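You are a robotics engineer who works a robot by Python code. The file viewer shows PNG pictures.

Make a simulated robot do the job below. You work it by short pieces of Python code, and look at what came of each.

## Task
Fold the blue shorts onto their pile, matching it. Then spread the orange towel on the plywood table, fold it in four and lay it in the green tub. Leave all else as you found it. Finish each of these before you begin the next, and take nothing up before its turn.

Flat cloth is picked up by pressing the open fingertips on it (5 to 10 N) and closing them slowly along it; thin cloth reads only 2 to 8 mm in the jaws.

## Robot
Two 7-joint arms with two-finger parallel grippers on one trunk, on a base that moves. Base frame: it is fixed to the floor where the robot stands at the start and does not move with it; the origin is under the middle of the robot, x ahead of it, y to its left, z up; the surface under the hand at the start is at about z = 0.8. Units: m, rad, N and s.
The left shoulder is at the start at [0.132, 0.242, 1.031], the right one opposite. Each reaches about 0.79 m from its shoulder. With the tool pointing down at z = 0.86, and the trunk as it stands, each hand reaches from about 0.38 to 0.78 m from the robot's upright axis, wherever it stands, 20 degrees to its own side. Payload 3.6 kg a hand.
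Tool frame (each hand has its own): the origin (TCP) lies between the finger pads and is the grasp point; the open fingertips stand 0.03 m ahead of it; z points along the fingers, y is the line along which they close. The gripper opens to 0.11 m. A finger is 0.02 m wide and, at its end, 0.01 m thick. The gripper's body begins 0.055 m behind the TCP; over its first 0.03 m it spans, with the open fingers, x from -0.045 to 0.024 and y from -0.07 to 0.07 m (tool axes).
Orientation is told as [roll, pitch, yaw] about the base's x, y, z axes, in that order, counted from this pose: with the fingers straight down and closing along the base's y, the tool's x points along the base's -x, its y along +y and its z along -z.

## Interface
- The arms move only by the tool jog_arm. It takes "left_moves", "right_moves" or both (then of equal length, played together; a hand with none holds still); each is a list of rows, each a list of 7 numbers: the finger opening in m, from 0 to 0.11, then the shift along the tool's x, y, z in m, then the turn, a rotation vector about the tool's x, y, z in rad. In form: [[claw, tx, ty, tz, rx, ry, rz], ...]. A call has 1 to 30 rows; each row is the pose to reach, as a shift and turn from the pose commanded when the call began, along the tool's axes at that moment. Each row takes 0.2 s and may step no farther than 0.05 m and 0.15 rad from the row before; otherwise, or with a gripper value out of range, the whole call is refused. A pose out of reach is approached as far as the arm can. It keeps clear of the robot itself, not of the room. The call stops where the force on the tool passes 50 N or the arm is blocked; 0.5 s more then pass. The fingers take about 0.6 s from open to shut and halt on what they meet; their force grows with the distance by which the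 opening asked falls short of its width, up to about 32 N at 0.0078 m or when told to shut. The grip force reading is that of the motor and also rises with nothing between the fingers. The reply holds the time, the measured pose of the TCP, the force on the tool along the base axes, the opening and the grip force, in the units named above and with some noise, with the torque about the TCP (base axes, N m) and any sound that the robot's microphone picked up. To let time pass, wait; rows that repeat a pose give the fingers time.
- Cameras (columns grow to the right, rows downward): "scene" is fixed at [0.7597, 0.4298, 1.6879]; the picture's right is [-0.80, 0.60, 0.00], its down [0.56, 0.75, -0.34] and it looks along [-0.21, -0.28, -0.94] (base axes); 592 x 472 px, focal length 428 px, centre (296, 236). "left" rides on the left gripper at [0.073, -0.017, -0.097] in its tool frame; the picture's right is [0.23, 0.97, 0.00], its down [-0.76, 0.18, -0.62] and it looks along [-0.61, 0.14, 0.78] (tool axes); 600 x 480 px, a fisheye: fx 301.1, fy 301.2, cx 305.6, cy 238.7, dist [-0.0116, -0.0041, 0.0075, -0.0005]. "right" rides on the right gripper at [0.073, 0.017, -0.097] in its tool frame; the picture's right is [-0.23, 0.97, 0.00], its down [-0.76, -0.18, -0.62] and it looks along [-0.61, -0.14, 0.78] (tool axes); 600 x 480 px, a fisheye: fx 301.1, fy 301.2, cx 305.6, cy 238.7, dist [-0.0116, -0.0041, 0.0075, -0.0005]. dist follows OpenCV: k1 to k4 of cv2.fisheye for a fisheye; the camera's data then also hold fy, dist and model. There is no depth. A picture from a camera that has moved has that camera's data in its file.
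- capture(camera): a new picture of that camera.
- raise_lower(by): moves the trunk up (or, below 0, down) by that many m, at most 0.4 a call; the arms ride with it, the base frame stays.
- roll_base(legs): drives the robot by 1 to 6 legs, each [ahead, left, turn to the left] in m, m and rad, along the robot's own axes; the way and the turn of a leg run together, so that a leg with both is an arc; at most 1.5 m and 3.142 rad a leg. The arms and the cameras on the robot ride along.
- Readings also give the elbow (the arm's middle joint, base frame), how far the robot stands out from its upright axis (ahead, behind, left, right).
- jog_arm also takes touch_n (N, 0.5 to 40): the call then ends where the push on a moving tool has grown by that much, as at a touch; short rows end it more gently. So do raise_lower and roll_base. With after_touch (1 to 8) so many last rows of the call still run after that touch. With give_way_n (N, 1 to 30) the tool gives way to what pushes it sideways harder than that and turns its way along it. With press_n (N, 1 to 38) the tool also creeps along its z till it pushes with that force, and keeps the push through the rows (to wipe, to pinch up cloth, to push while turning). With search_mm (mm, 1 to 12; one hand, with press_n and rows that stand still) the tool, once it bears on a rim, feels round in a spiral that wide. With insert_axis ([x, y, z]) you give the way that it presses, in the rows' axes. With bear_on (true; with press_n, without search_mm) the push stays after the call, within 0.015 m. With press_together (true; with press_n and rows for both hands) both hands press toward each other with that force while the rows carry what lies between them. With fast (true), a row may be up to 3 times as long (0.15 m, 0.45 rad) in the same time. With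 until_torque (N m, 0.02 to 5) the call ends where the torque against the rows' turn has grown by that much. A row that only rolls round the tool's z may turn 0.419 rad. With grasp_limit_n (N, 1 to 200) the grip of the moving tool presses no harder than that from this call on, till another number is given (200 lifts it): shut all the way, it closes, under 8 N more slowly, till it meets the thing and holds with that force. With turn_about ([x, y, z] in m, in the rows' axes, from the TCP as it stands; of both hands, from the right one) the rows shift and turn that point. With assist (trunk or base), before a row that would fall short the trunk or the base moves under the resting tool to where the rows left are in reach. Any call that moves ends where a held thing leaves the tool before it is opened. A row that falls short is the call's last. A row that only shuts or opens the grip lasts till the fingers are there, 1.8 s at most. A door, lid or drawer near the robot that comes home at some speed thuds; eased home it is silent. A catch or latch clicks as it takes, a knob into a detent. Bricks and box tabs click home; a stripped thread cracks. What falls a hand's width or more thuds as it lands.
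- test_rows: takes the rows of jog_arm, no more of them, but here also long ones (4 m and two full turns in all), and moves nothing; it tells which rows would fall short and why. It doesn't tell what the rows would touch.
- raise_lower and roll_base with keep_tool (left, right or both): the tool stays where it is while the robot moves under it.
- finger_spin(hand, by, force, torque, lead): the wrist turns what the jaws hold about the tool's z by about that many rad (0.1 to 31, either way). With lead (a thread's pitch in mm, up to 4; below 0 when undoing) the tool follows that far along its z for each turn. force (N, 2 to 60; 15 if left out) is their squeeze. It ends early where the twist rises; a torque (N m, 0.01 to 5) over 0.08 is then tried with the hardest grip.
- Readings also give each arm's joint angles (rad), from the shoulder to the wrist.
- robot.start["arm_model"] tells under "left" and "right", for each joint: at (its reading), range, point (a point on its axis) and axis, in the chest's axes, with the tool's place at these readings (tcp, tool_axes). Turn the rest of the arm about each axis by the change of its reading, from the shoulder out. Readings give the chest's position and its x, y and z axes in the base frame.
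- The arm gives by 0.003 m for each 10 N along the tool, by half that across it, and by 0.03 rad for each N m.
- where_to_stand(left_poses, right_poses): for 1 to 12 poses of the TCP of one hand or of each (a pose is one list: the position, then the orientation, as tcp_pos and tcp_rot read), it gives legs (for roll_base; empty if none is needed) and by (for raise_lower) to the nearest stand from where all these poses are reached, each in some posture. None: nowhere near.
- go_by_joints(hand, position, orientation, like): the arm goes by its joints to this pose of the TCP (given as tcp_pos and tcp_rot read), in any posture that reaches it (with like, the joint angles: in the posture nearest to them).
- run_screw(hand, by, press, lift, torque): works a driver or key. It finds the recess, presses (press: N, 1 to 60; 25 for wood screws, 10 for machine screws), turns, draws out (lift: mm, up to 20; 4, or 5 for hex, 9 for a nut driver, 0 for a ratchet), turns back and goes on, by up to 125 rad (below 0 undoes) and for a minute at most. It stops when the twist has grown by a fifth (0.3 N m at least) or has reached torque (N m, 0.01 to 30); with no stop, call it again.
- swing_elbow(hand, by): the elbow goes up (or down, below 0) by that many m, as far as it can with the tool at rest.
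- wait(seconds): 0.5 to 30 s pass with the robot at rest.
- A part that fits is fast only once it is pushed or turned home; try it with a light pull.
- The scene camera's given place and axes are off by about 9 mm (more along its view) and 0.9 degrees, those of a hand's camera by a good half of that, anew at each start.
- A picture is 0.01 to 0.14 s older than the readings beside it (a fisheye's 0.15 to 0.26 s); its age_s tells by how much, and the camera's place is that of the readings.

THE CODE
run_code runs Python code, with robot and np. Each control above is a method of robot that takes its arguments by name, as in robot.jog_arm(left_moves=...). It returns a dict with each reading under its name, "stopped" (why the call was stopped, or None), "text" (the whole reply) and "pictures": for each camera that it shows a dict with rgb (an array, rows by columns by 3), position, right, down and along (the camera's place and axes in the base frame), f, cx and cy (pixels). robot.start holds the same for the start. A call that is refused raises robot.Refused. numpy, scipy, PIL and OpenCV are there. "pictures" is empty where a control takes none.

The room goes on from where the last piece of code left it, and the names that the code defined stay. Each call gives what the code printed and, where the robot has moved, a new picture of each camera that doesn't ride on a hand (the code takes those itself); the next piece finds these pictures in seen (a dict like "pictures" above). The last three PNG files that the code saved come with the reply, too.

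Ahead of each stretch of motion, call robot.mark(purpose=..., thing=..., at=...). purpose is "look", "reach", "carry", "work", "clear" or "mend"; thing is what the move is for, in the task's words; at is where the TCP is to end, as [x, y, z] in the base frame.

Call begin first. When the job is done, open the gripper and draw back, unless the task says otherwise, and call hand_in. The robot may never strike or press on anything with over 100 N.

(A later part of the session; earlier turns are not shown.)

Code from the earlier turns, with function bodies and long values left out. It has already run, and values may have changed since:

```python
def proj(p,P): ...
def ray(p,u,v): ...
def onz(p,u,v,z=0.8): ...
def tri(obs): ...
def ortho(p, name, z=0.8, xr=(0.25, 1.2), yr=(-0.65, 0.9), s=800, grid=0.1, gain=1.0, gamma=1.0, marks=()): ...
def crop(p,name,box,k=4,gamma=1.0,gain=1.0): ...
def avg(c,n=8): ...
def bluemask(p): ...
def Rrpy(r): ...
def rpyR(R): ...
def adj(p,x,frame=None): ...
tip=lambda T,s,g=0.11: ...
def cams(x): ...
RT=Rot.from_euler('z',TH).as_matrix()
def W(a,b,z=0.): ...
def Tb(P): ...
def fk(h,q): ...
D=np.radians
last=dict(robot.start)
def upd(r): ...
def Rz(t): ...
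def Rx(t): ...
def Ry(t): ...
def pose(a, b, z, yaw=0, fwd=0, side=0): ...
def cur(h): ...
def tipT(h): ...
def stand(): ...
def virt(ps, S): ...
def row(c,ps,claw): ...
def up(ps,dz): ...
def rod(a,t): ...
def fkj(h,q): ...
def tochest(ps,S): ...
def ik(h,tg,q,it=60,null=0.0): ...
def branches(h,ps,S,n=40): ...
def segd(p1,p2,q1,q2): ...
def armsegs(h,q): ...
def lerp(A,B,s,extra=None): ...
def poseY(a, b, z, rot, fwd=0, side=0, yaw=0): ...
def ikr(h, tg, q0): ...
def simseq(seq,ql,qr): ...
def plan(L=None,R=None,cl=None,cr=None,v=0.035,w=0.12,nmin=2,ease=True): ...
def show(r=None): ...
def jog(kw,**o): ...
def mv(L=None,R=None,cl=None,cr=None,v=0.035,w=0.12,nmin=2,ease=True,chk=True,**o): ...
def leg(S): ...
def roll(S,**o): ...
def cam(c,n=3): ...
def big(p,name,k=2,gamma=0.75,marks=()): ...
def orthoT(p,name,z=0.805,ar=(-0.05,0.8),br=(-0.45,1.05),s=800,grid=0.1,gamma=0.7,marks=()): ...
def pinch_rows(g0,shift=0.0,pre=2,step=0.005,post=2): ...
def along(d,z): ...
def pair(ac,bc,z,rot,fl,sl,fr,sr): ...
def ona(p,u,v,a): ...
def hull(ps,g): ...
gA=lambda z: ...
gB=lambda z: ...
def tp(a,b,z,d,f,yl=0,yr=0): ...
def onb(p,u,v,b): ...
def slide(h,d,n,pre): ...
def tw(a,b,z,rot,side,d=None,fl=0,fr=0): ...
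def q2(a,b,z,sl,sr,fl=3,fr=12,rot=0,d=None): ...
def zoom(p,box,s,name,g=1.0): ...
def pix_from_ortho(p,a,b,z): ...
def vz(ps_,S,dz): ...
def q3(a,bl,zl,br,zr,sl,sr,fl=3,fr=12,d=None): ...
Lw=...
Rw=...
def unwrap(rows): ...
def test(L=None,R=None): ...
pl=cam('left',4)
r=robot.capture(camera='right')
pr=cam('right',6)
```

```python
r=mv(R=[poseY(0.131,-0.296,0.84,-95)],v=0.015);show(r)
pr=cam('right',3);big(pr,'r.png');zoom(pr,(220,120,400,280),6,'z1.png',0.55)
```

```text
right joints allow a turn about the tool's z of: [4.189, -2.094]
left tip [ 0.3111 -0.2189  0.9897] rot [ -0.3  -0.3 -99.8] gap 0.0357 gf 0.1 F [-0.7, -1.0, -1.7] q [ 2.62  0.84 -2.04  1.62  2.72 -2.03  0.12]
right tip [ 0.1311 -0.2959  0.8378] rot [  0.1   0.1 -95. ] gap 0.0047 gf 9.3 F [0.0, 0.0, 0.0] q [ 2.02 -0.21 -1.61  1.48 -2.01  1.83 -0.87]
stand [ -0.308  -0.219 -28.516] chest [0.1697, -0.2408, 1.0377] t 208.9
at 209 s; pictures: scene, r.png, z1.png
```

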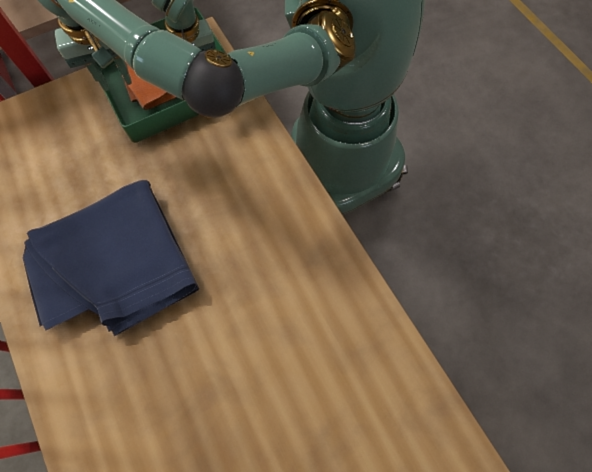

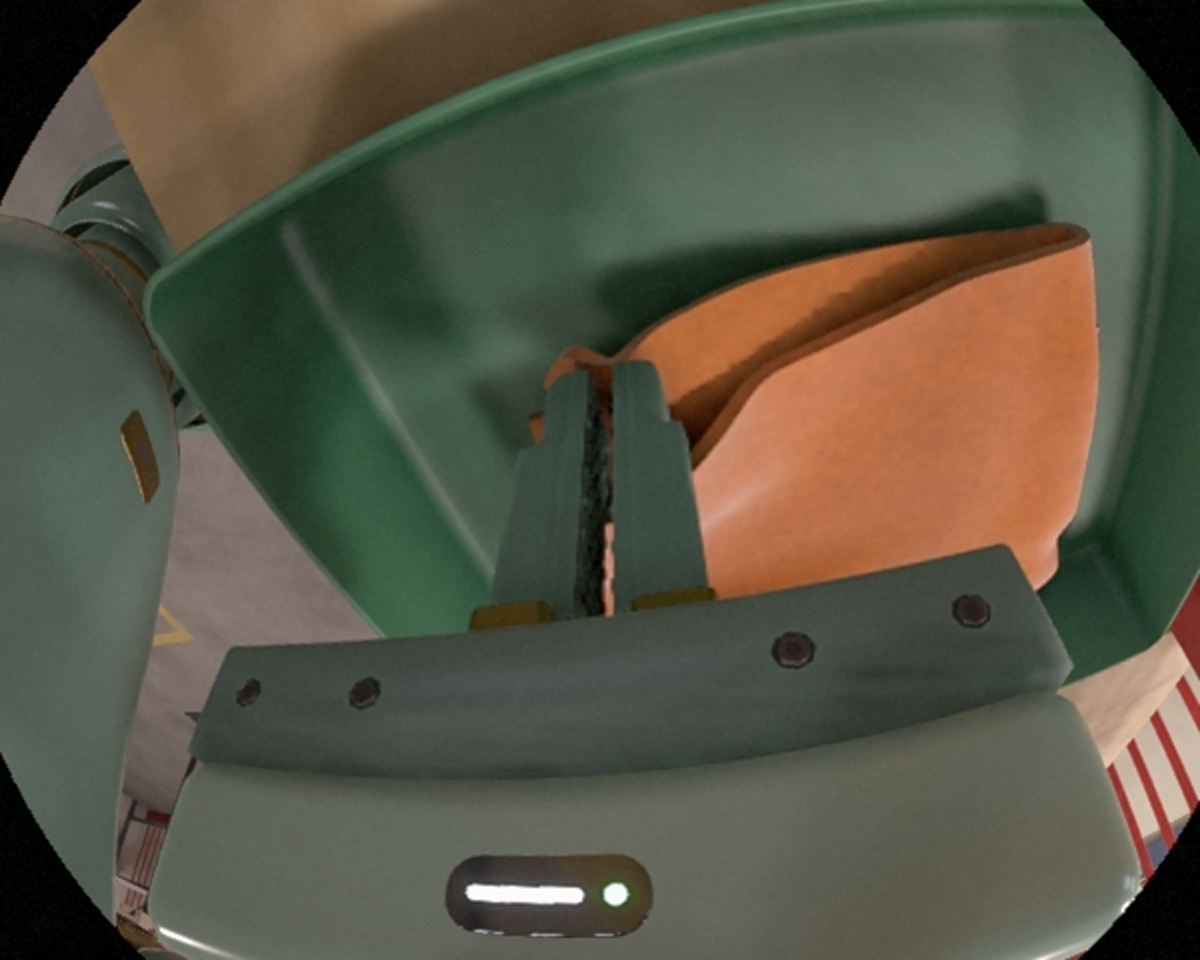

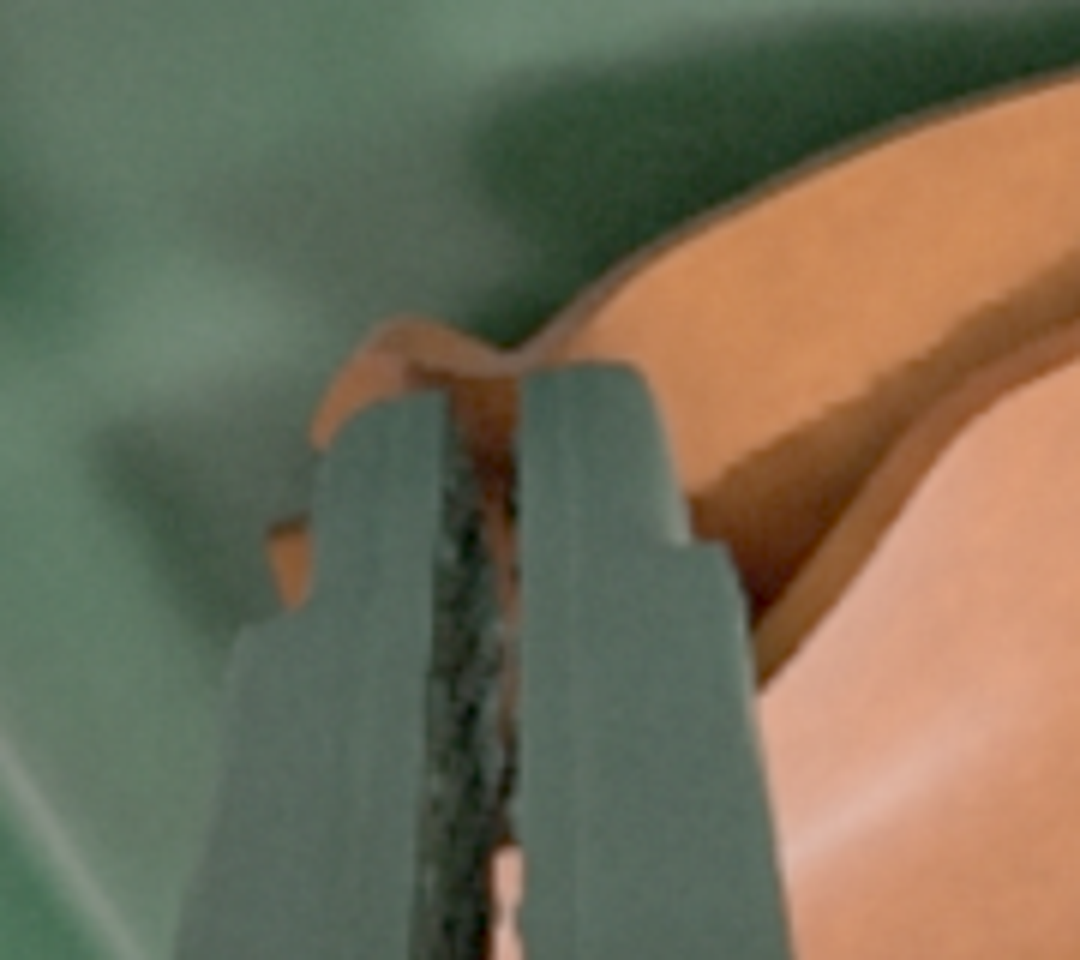

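```python
Rw=[poseY(0.126,-0.345,0.895,-130),poseY(0.122,-0.43,0.935,-200),poseY(0.122,-0.503,0.92,-266)]
Lw=[poseY(0.28,-0.205,0.99,-80),poseY(0.19,-0.22,0.97,-42),poseY(0.115,-0.30,0.89,0,5)]
robot.mark(purpose='mend',thing='orange towel',at=[float(x) for x in poseY(0.10,-0.345,0.81,0,8)[0]])
r=mv(L=Lw,R=Rw,v=0.025,w=0.135);show(r)
pl=cam('left',4);pr=cam('right',3);big(pr,'r.png');big(pl,'l.png')
orthoT(pl,'o1.png',z=0.81,ar=(0.04,0.34),br=(-0.48,-0.22),s=3000,grid=0.02,gamma=0.6)
```

```text
left joints allow a turn about the tool's z of: [6.283, -0.873]|right joints allow a turn about the tool's z of: [1.745, -4.712]
left tip [ 0.1145 -0.2993  0.8903] rot [-0.1 -4.9 -0. ] gap 0.0357 gf 0.1 F [0.1, 0.2, 0.2] q [ 2.63  0.57 -2.05  2.3   2.37 -1.43  2.41]
right tip [ 0.1218 -0.5035  0.9205] rot [ 0.1  0.2 94. ] gap 0.004 gf 7.6 F [0.0, 0.9, -0.3] q [ 1.95  0.31 -1.3   1.68 -2.36  2.36  1.51]
stand [ -0.308  -0.219 -28.516] chest [0.1697, -0.241, 1.0376] t 214.4
at 214 s; pictures: scene, r.png, l.png, o1.png
```

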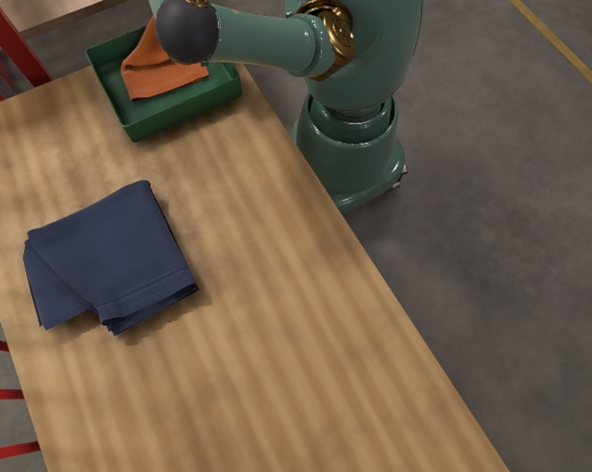

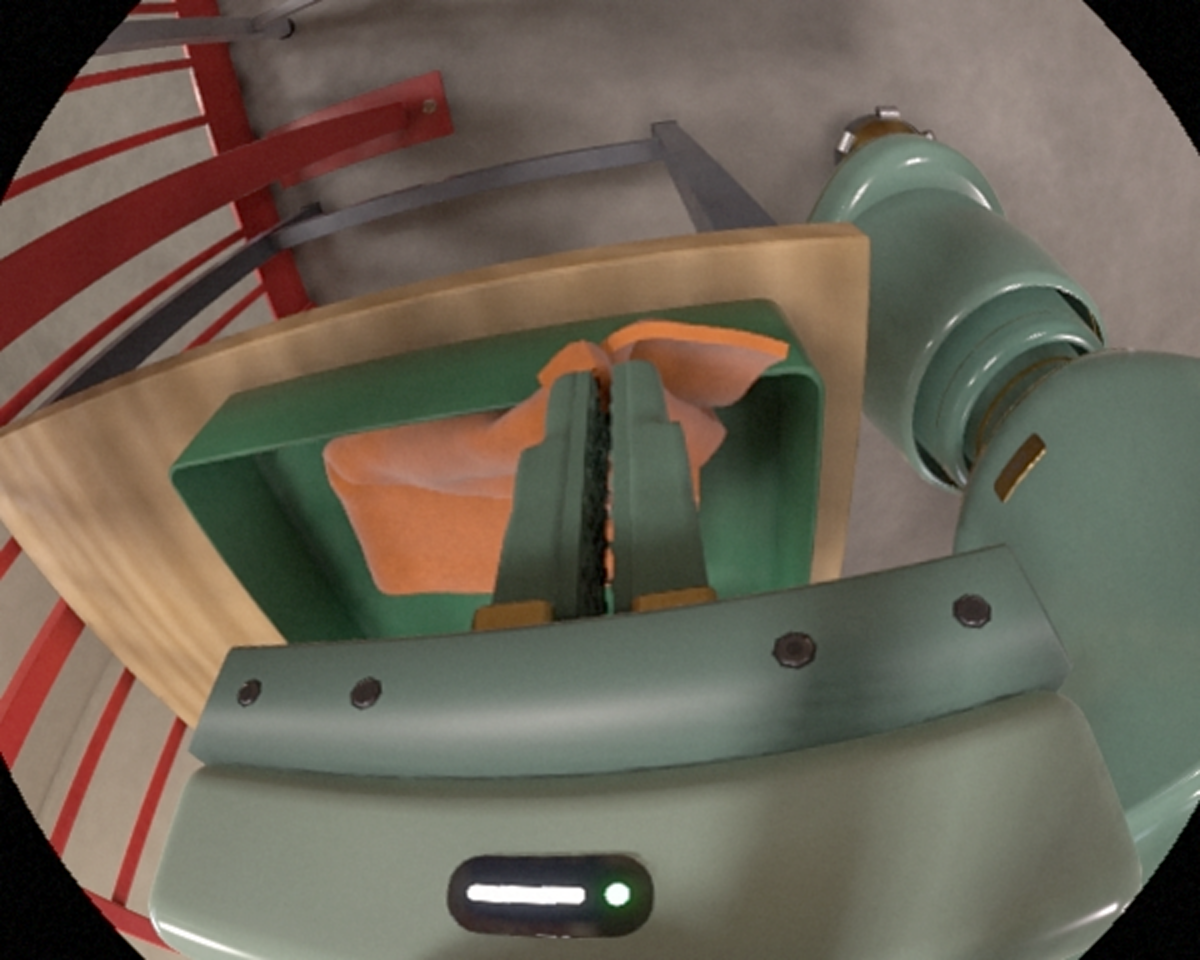

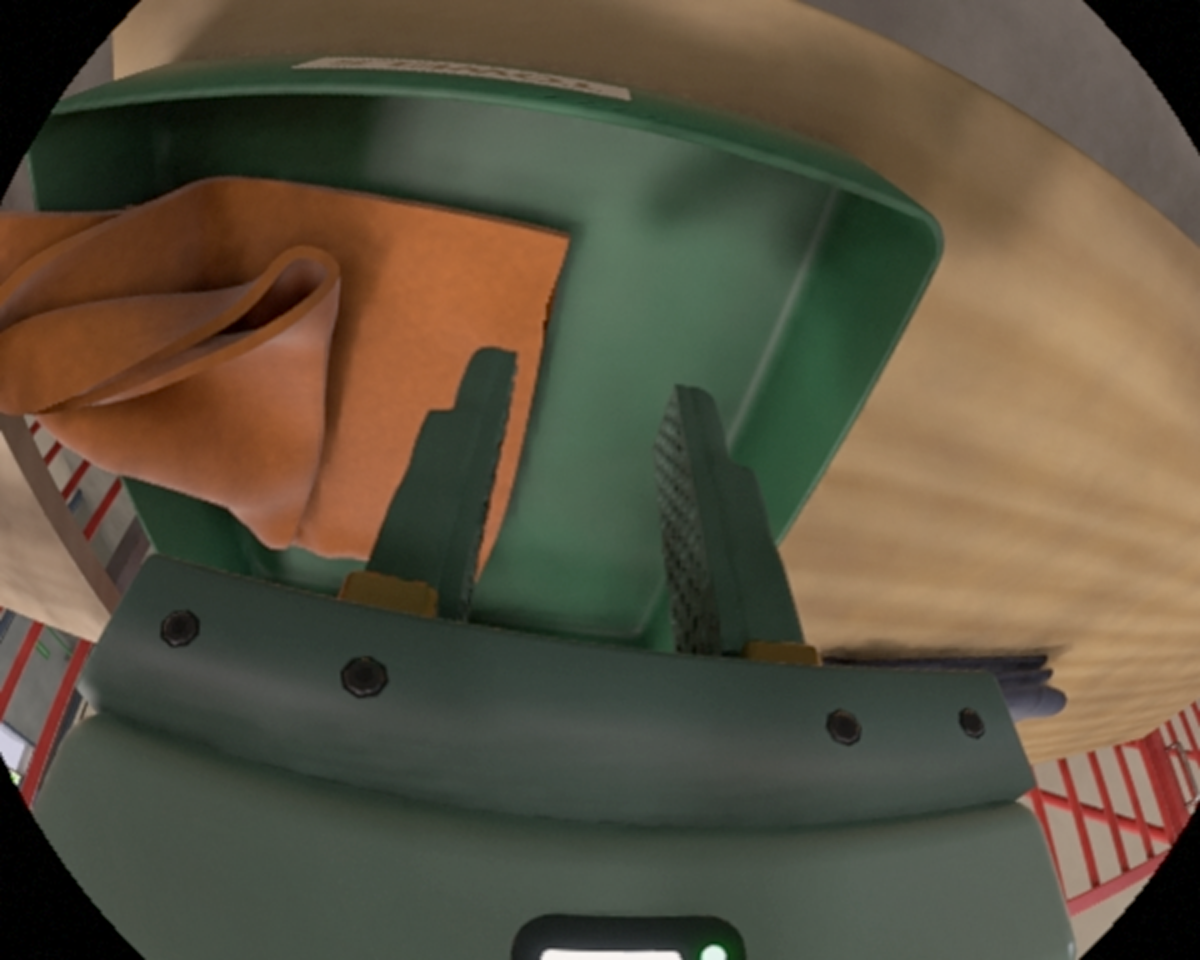

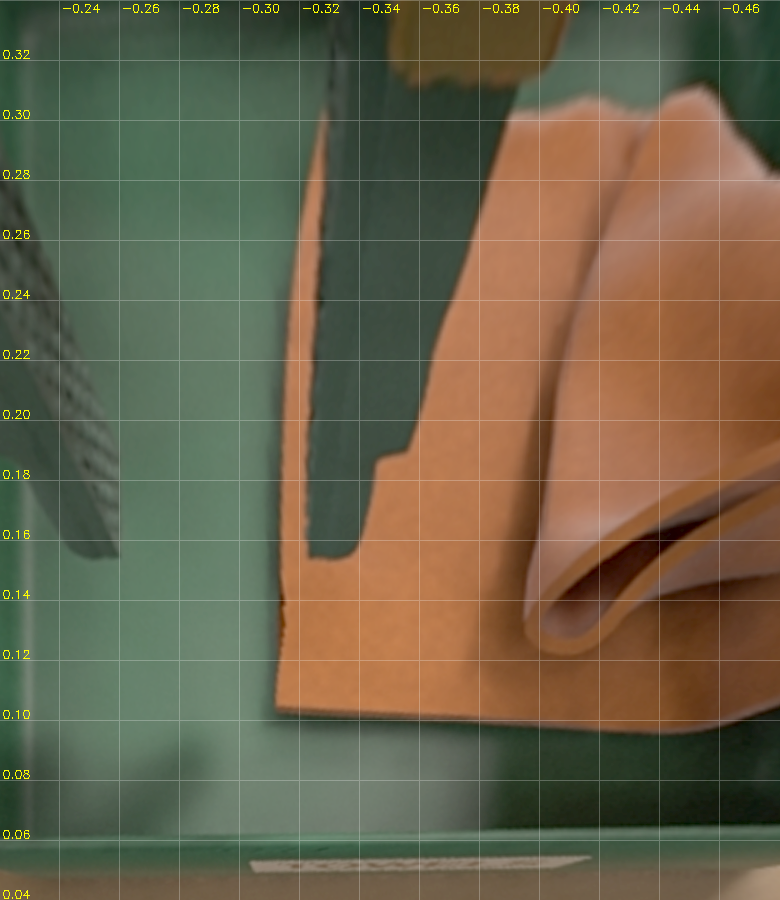

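```python
r=mv(L=[poseY(0.107,-0.334,0.845,0,8),poseY(0.106,-0.341,0.821,0,8)],cl=[0.04,0.04],v=0.025);show(r)
pl=cam('left',3);big(pl,'l0.png')
r=jog(dict(left_moves=[[0.04,0,0,0,0,0,0]]*6),press_n=7,bear_on=True);show(r)
if last['left_ft_force'][2]>3:
    r=jog(dict(left_moves=[[g,0,0,0,0,0,0] for g in (0.034,0.028,0.022,0.016,0.010,0.0)]),press_n=7);show(r)
pl=cam('left',3);big(pl,'l.png')
```

```text
left joints allow a turn about the tool's z of: [6.283, -1.047]
left tip [ 0.1062 -0.3415  0.8203] rot [ 0.3 -8.1 -0.4] gap 0.0406 gf 0.1 F [0.1, 0.4, 0.5] q [ 2.47  0.34 -2.11  2.24  2.09 -1.29  2.58]
right tip [ 0.1215 -0.5033  0.921 ] rot [ 0.1  0.2 94.1] gap 0.004 gf 8.4 F [0.1, 0.9, -0.3] q [ 1.95  0.31 -1.3   1.68 -2.36  2.36  1.51]
stand [ -0.308  -0.219 -28.516] chest [0.1696, -0.241, 1.0376] t 215.9
left joints allow a turn about the tool's z of: [6.283, -1.047]
left tip [ 0.107  -0.3414  0.8116] rot [ 0.1 -8.1 -0.4] gap 0.0403 gf 0.1 F [0.7, 0.9, 4.2] q [ 2.44  0.34 -2.12  2.24  2.05 -1.28  2.59]
right tip [ 0.1214 -0.5032  0.9209] rot [ 0.1  0.2 94.1] gap 0.004 gf 7.7 F [0.1, 1.0, -0.2] q [ 1.95  0.31 -1.3   1.68 -2.36  2.36  1.51]
stand [ -0.308  -0.219 -28.516] chest [0.1695, -0.2408, 1.0376] t 217.6
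left joints allow a turn about the tool's z of: [6.283, -0.873]
left tip [ 0.107  -0.3417  0.8103] rot [-0.2 -8.2 -0. ] gap 0.0043 gf 21.1 F [1.8, 0.5, 7.9] q [ 2.44  0.34 -2.12  2.24  2.04 -1.27  2.6 ]
right tip [ 0.1216 -0.5029  0.921 ] rot [ 0.1  0.2 94.1] gap 0.004 gf 7.7 F [0.1, 1.1, -0.3] q [ 1.95  0.31 -1.3   1.68 -2.36  2.36  1.51]
stand [ -0.308  -0.219 -28.516] chest [0.1694, -0.2408, 1.0377] t 219.4
at 219 s; pictures: scene, l0.png, l.png
```

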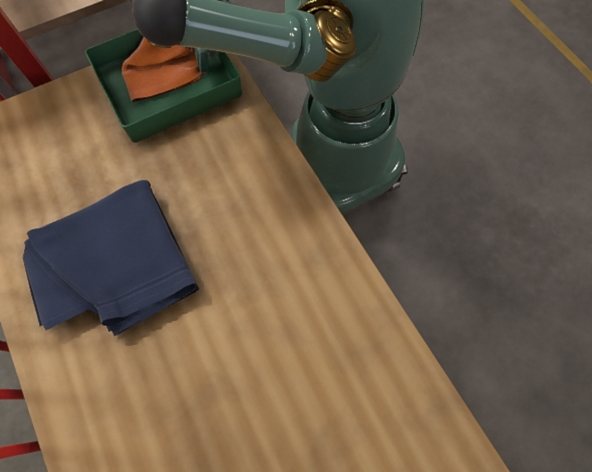

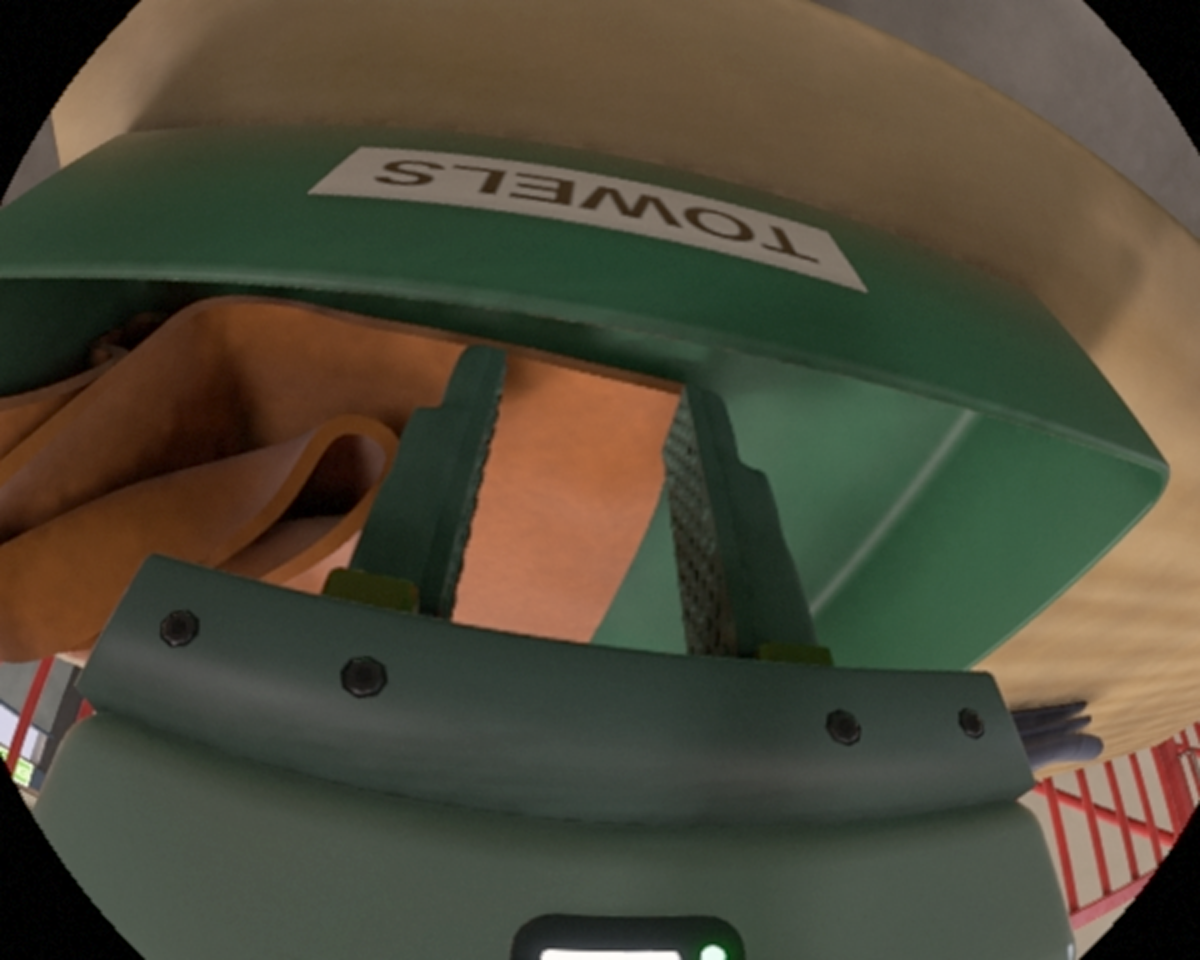

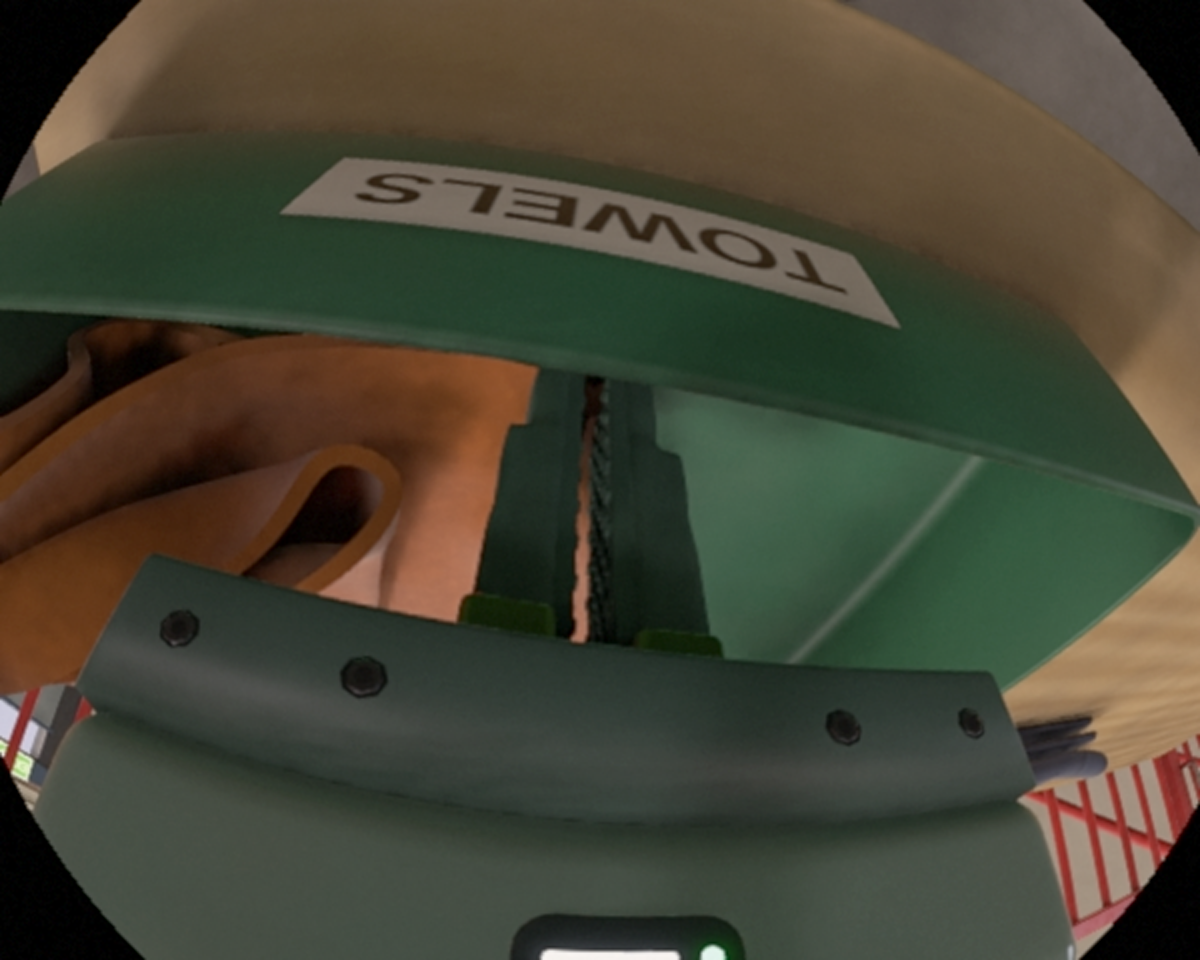

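```python
DH=0.222
def hp(a,b,z,f,rot=0,d=None,zr=0,ar=0):
    u=np.array([-np.sin(D(rot)),np.cos(D(rot))])*(DH if d is None else d)/2
    return poseY(a+u[0],b+u[1],z,rot,f),poseY(a-u[0]+ar,b-u[1],z+zr,rot,f,yaw=-270)
ST=(-0.28,0.385,0)
first=(poseY(0.12,-0.315,0.90,0,10),poseY(0.122,-0.50,0.955,-4,8,yaw=-270))
rib=[(0.125,1.19,42),(0.125,1.165,40),(0.20,1.10,34),(0.31,1.02,25),(0.335,0.995,20),(0.29,0.96,20),(0.21,0.885,20),(0.15,0.82,18)]
for zt,ft,at in ((1.265,55,0.19),(1.265,60,0.21),(1.265,50,0.17),(1.25,50,0.19)):
    up=[first,hp(0.145,-0.375,1.03,24,-8,0.215),hp((at+0.145)/2,-0.36,1.15,40,-14),hp(at,-0.36,zt,ft,-18)]
    Q=[hp(a,0.385,z,f) for a,z,f in rib]
    print((zt,ft,at),test([p[0] for p in up]+[virt(p[0],ST) for p in Q],[p[1] for p in up]+[virt(p[1],ST) for p in Q])[:400])
```

```text
(1.265, 55, 0.19) every row is in reach
(1.265, 60, 0.21) every row is in reach
(1.265, 50, 0.17) every row is in reach
(1.25, 50, 0.19) every row is in reach
at 219 s; pictures: scene
```

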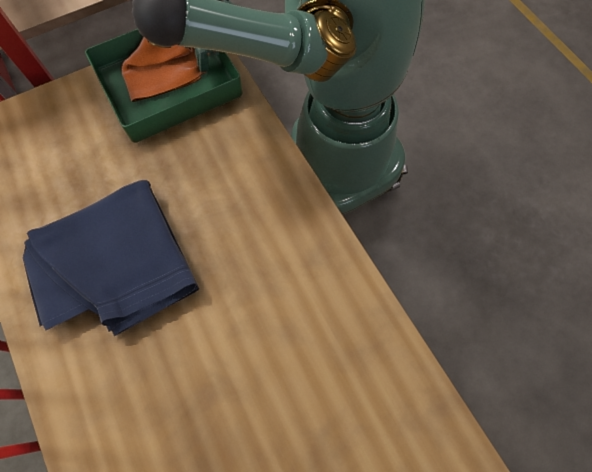

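```python
zt,ft,at=1.265,50,0.18
up=[first,hp(0.145,-0.375,1.03,24,-8,0.215),hp((at+0.145)/2,-0.36,1.15,40,-14,0.22),hp(at,-0.355,zt,ft,-18)]
robot.mark(purpose='mend',thing='orange towel',at=[float(x) for x in up[-1][0][0]])
r=mv(L=[p[0] for p in up],R=[p[1] for p in up],v=0.028,w=0.1);show(r)
pl=cam('left',3);big(pl,'l.png');pr=cam('right',3);big(pr,'r.png')
ps2=cam('scene',4);zoom(ps2,(40,0,300,170),4,'z2.png',0.7)
```

```text
left joints allow a turn about the tool's z of: [5.411, -0.873]|right joints allow a turn about the tool's z of: [1.222, -5.061]
left tip [ 0.2163 -0.2522  1.263 ] rot [  0.8 -49.6 -18.5] gap 0.004 gf 20.6 F [0.1, 0.3, -0.3] q [ 2.94  0.72 -1.48  1.79  2.6  -2.39  2.09]
right tip [ 0.1459 -0.461   1.2648] rot [-49.9   0.   71.9] gap 0.0037 gf 7.1 F [-0.4, 1.9, -0.9] q [ 2.67  0.2  -1.2   1.47 -2.45  2.24  1.9 ]
stand [ -0.308  -0.219 -28.516] chest [0.1698, -0.241, 1.037] t 223.6
at 226 s; pictures: scene, l.png, r.png, z2.png
```

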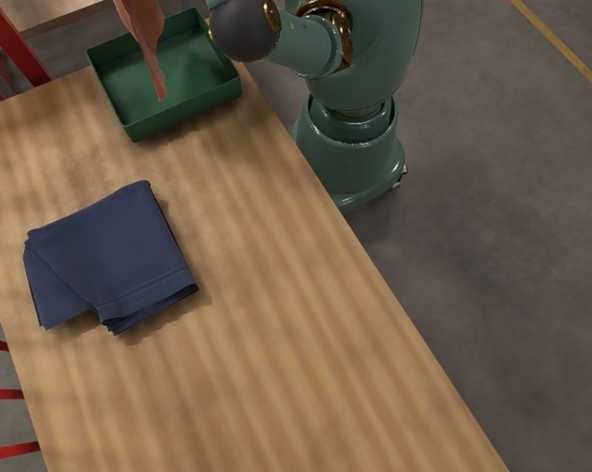

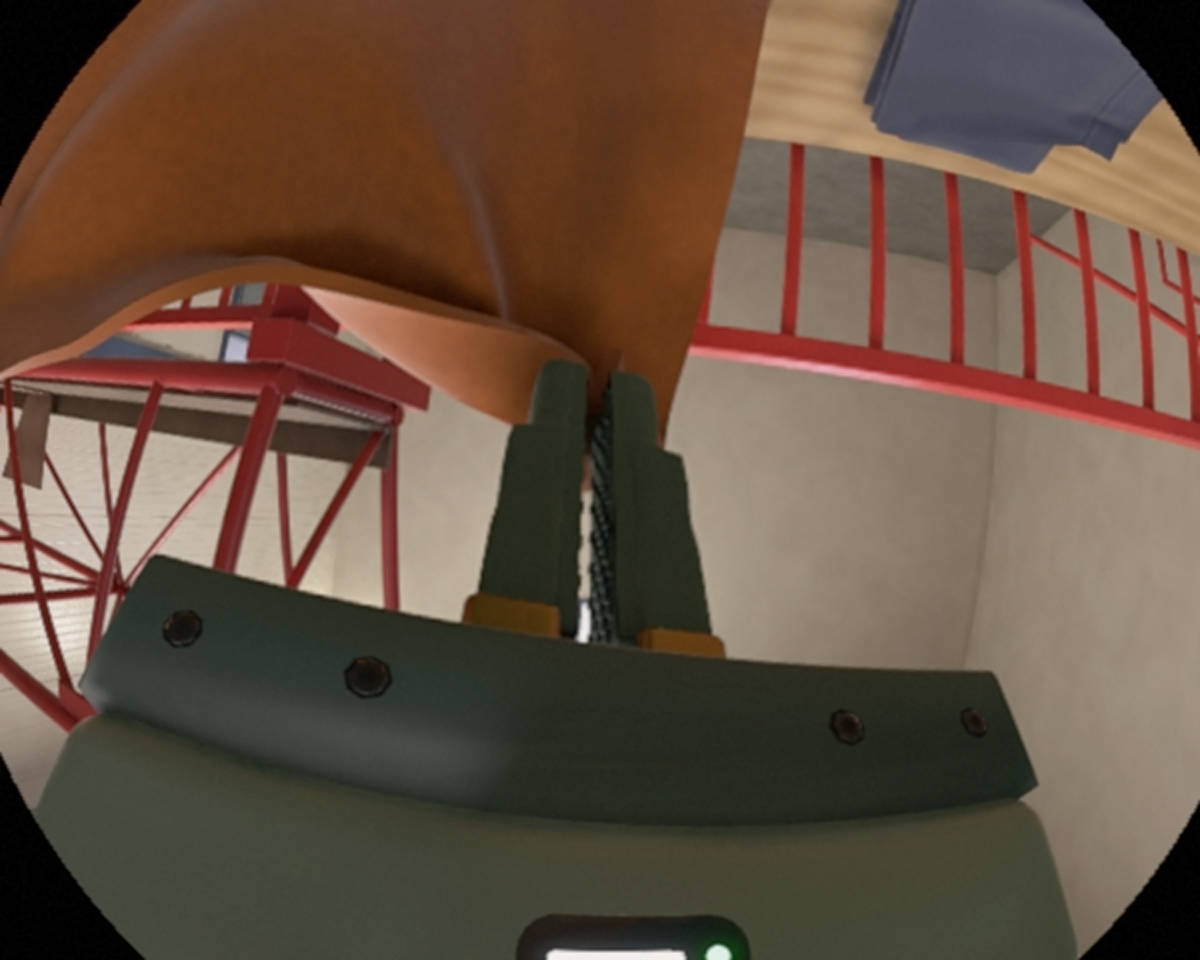

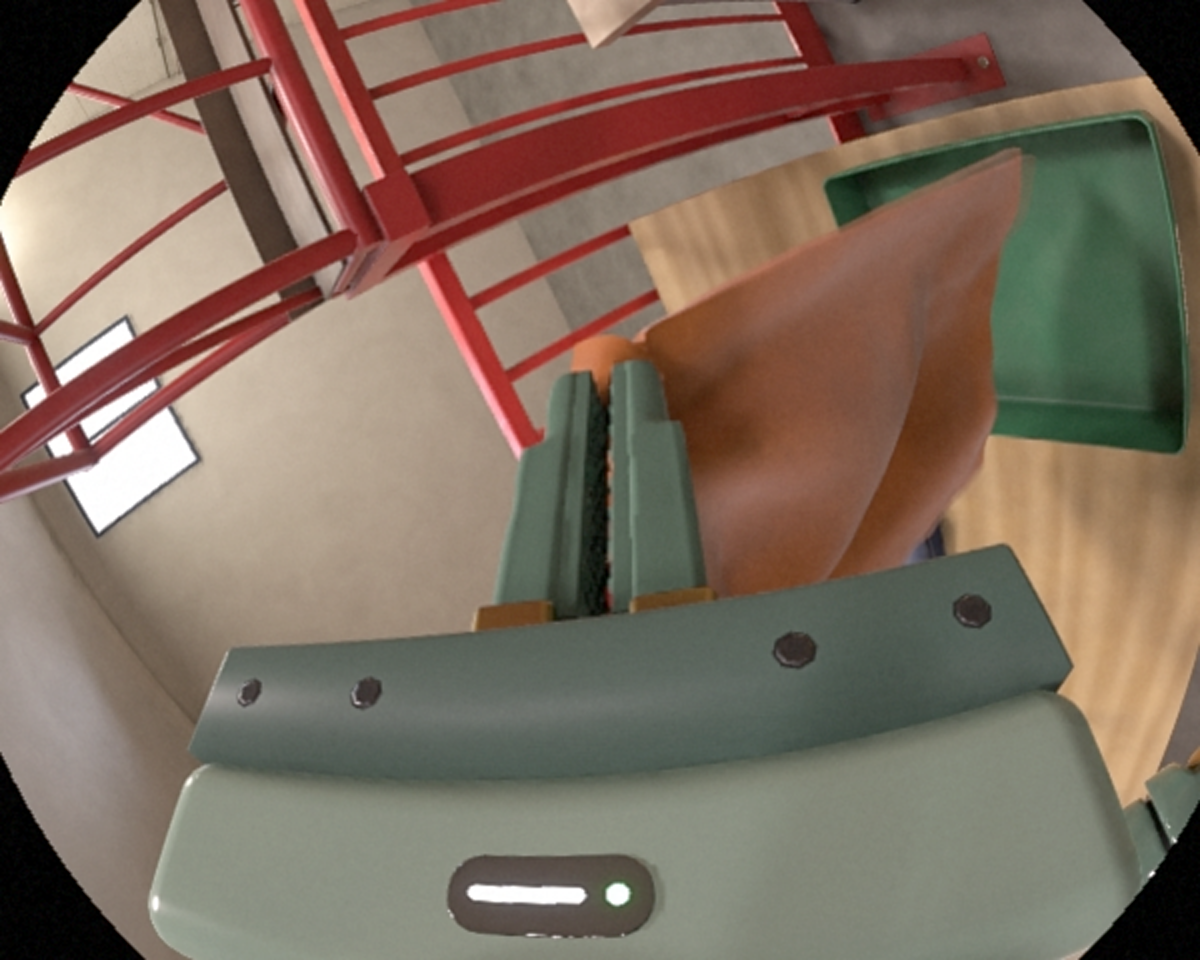

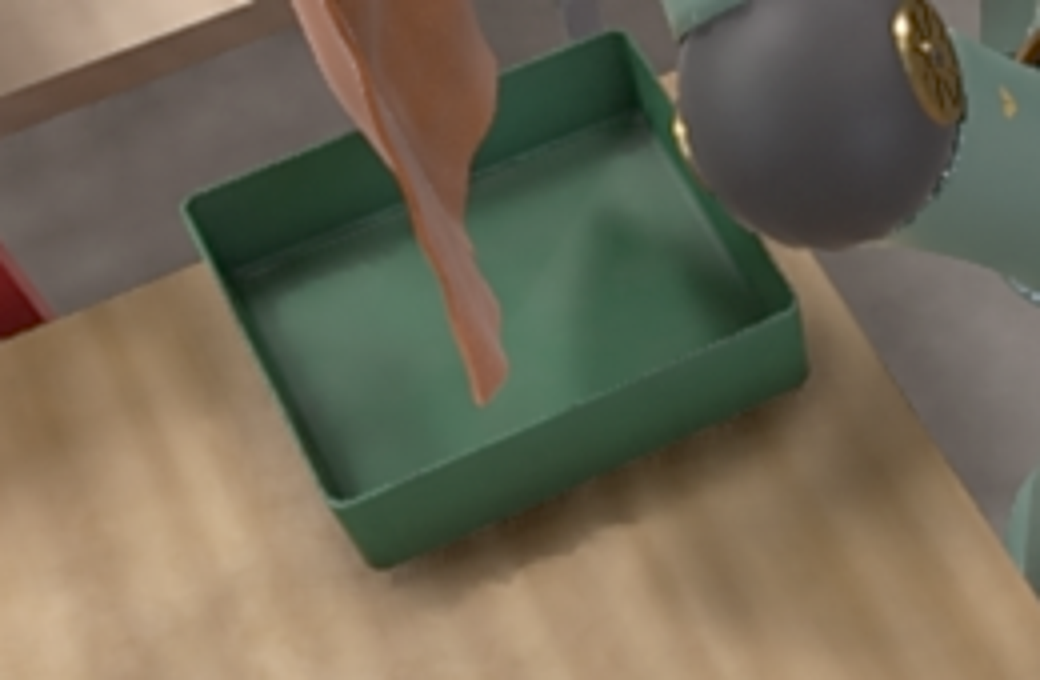

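```python
pr=cam('right',2);ps2=cam('scene',3)
X,e=tri([(pr,1020/2,152/2),(ps2,40+495/4,80/4)]);print('T',Tb(X).round(3),e)
print('B',[onb(ps2,40+483/4,403/4,b).round(3) for b in (-0.2,-0.22,-0.24)])
if onb(ps2,40+483/4,403/4,-0.22)[2]>0.868:
    robot.mark(purpose='mend',thing='orange towel',at=[float(x) for x in hp(0.15,0.385,0.82,18)[0][0]])
    r=roll(ST);show(r)
    pl=cam('left',3);big(pl,'l.png');pr=cam('right',3);big(pr,'r.png')
```

```text
T [ 0.144 -0.457  0.882] [array([4.1, 0.7]), array([-2.6, -0.2])]
B [array([ 0.242, -0.2  ,  0.921]), array([ 0.24 , -0.22 ,  0.898]), array([ 0.239, -0.24 ,  0.875])]
left tip [0.1974 0.6036 1.2634] rot [  0.9 -49.6   9.5] gap 0.004 gf 20.2 F [0.1, 0.1, -0.2] q [ 2.94  0.72 -1.48  1.79  2.6  -2.39  2.09]
right tip [0.2341 0.3863 1.2645] rot [-49.9  -0.2 100.1] gap 0.0037 gf 6.5 F [-1.0, 1.1, -1.0] q [ 2.66  0.2  -1.2   1.47 -2.45  2.24  1.91]
stand [-0.284  0.386 -0.097] chest [0.2974, 0.4045, 1.0369] t 230.5
at 232 s; pictures: scene, l.png, r.png
```

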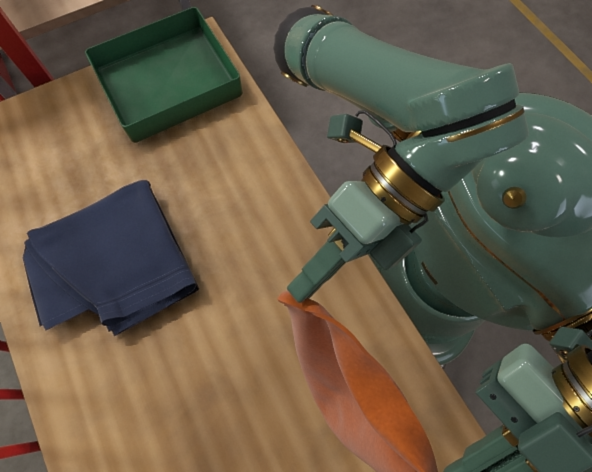

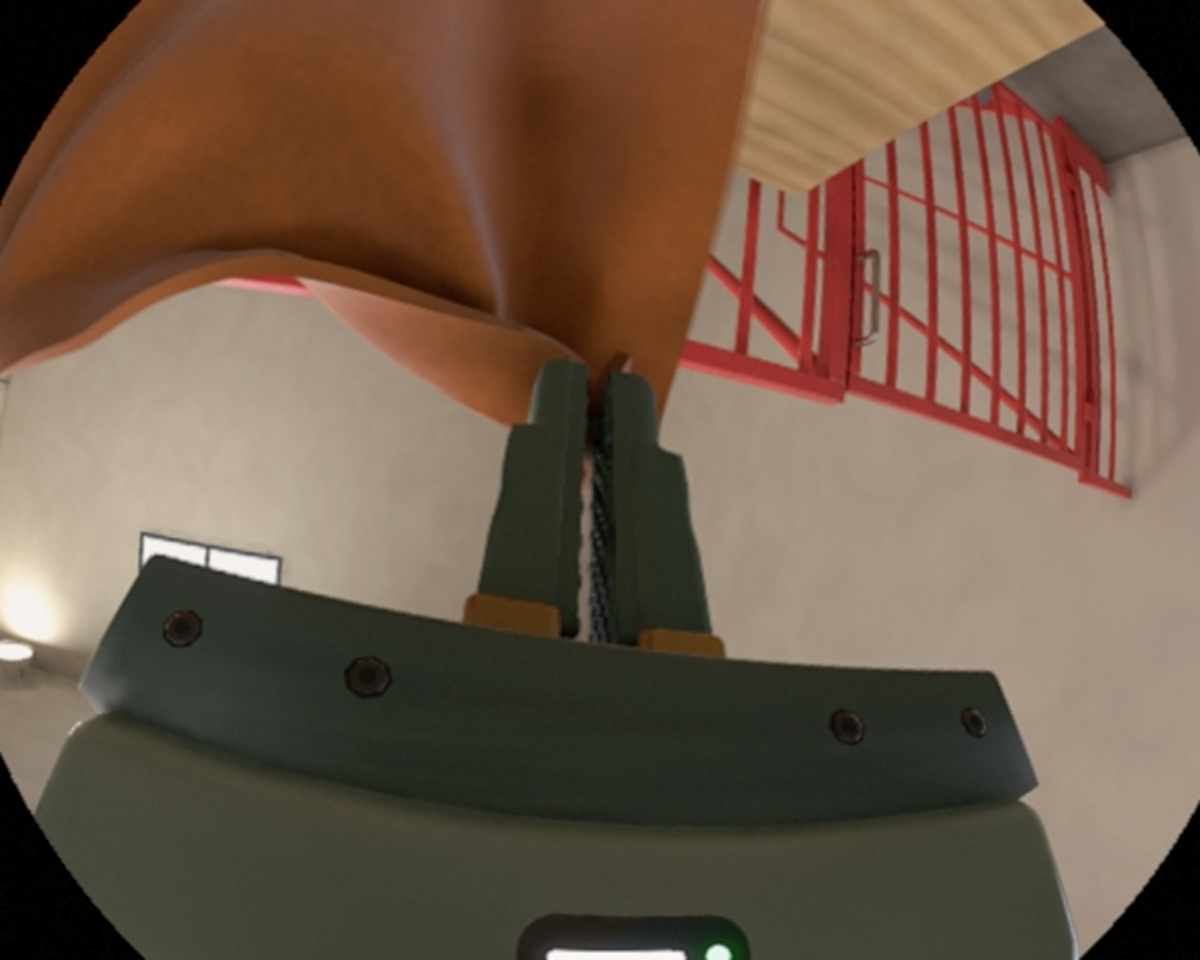

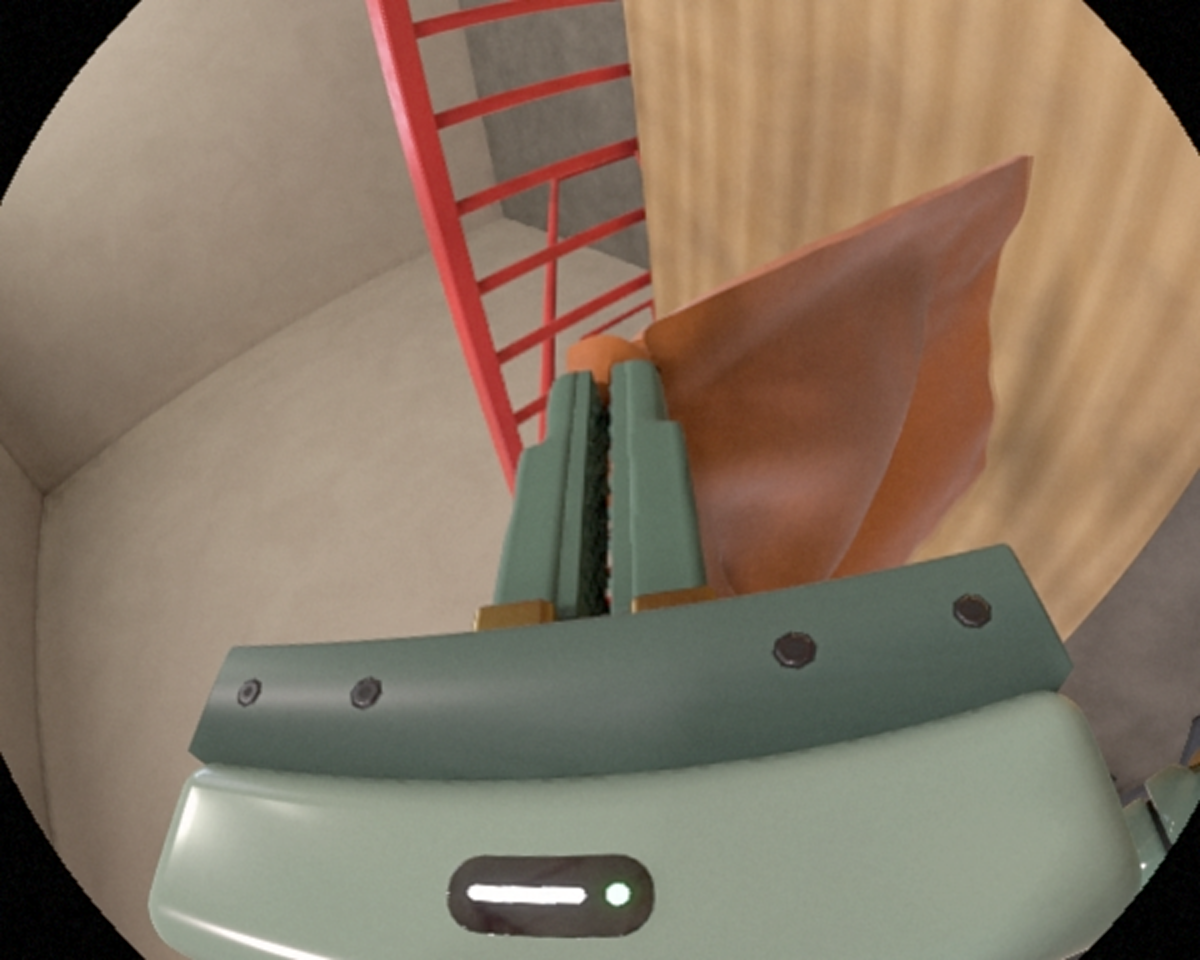

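```python
DH=0.231
def onb(p,u,v,b):
    d=RT.T@ray(p,u,v);o=Tb(p['position']);return o+d*(b-o[1])/d[1]
bc=0.385
for a0 in (0.09,0.11):
    Q=[hp(0.15,0.43,1.235,48,5,0.226),hp(a0,bc+0.003,1.197,45),hp(a0+0.04,bc,1.174,43),hp(a0+0.13,bc,1.125,38),hp(a0+0.24,bc,1.05,30),hp(a0+0.325,bc,0.99,26)]
    B_=[hp(a0+0.25,bc,0.99,26),hp(a0+0.17,bc,0.955,26),hp(a0+0.10,bc,0.885,24),hp(a0+0.06,bc,0.82,18)]
    print(a0,test([p[0] for p in Q+B_],[p[1] for p in Q+B_])[:300])
```

```text
0.09 left hand would fall short: row 2 (row 2: the arm would meet the robot's body; short by 0.007 m and 0.017 rad; another posture of the arm reaches the last pose; with assist the robot looks for a place from which the rows are in reach)
0.11 every row is in reach
at 233 s; pictures: scene
```

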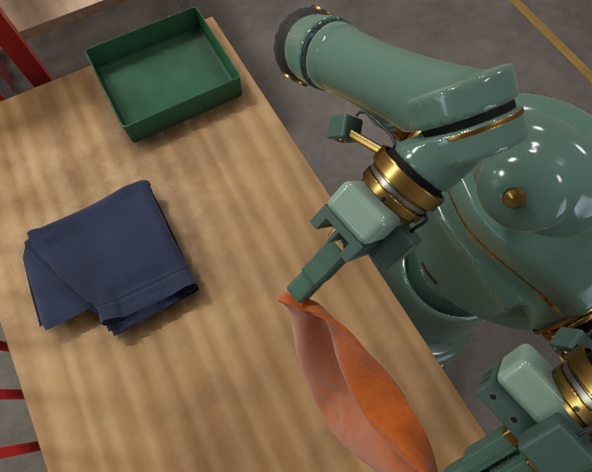

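```python
a0=0.11
Q=[hp(0.15,0.43,1.235,48,5,0.226),hp(a0,bc+0.003,1.2,45),hp(a0+0.04,bc,1.174,43),hp(a0+0.13,bc,1.125,38),hp(a0+0.24,bc,1.05,30),hp(a0+0.325,bc,0.99,26)]
r=mv(L=[p[0] for p in Q[:2]],R=[p[1] for p in Q[:2]],v=0.022,w=0.08)
pr=cam('right',2);big(pr,'r0.png')
r=mv(L=[p[0] for p in Q[2:]],R=[p[1] for p in Q[2:]],v=0.027,w=0.08);show(r)
ps2=cam('scene',6);orthoT(ps2,'o1.png',z=0.805,ar=(0.05,0.5),br=(0.17,0.62),s=1900,grid=0.05,gamma=0.8)
pr=cam('right',3);big(pr,'r.png');pl=cam('left',3);big(pl,'l.png')
```

```text
left joints allow a turn about the tool's z of: [5.411, -0.698]|right joints allow a turn about the tool's z of: [1.047, -4.014]
left joints allow a turn about the tool's z of: [4.538, -1.571]|right joints allow a turn about the tool's z of: [1.396, -4.887]
left tip [0.436  0.4982 0.9911] rot [  0.  -26.2  -0.6] gap 0.004 gf 20.7 F [-0.4, 0.0, -0.1] q [ 2.02  0.3  -1.24  1.2   1.88 -2.04  1.5 ]
right tip [0.4354 0.2702 0.9889] rot [-26.   -0.2  90. ] gap 0.0034 gf 6.2 F [-0.6, 1.1, -0.4] q [ 2.11  0.32 -1.41  1.19 -2.42  1.9   1.81]
stand [-0.284  0.386 -0.097] chest [0.2974, 0.4048, 1.0369] t 241.4
at 242 s; pictures: scene, o1.png, r.png, l.png
```

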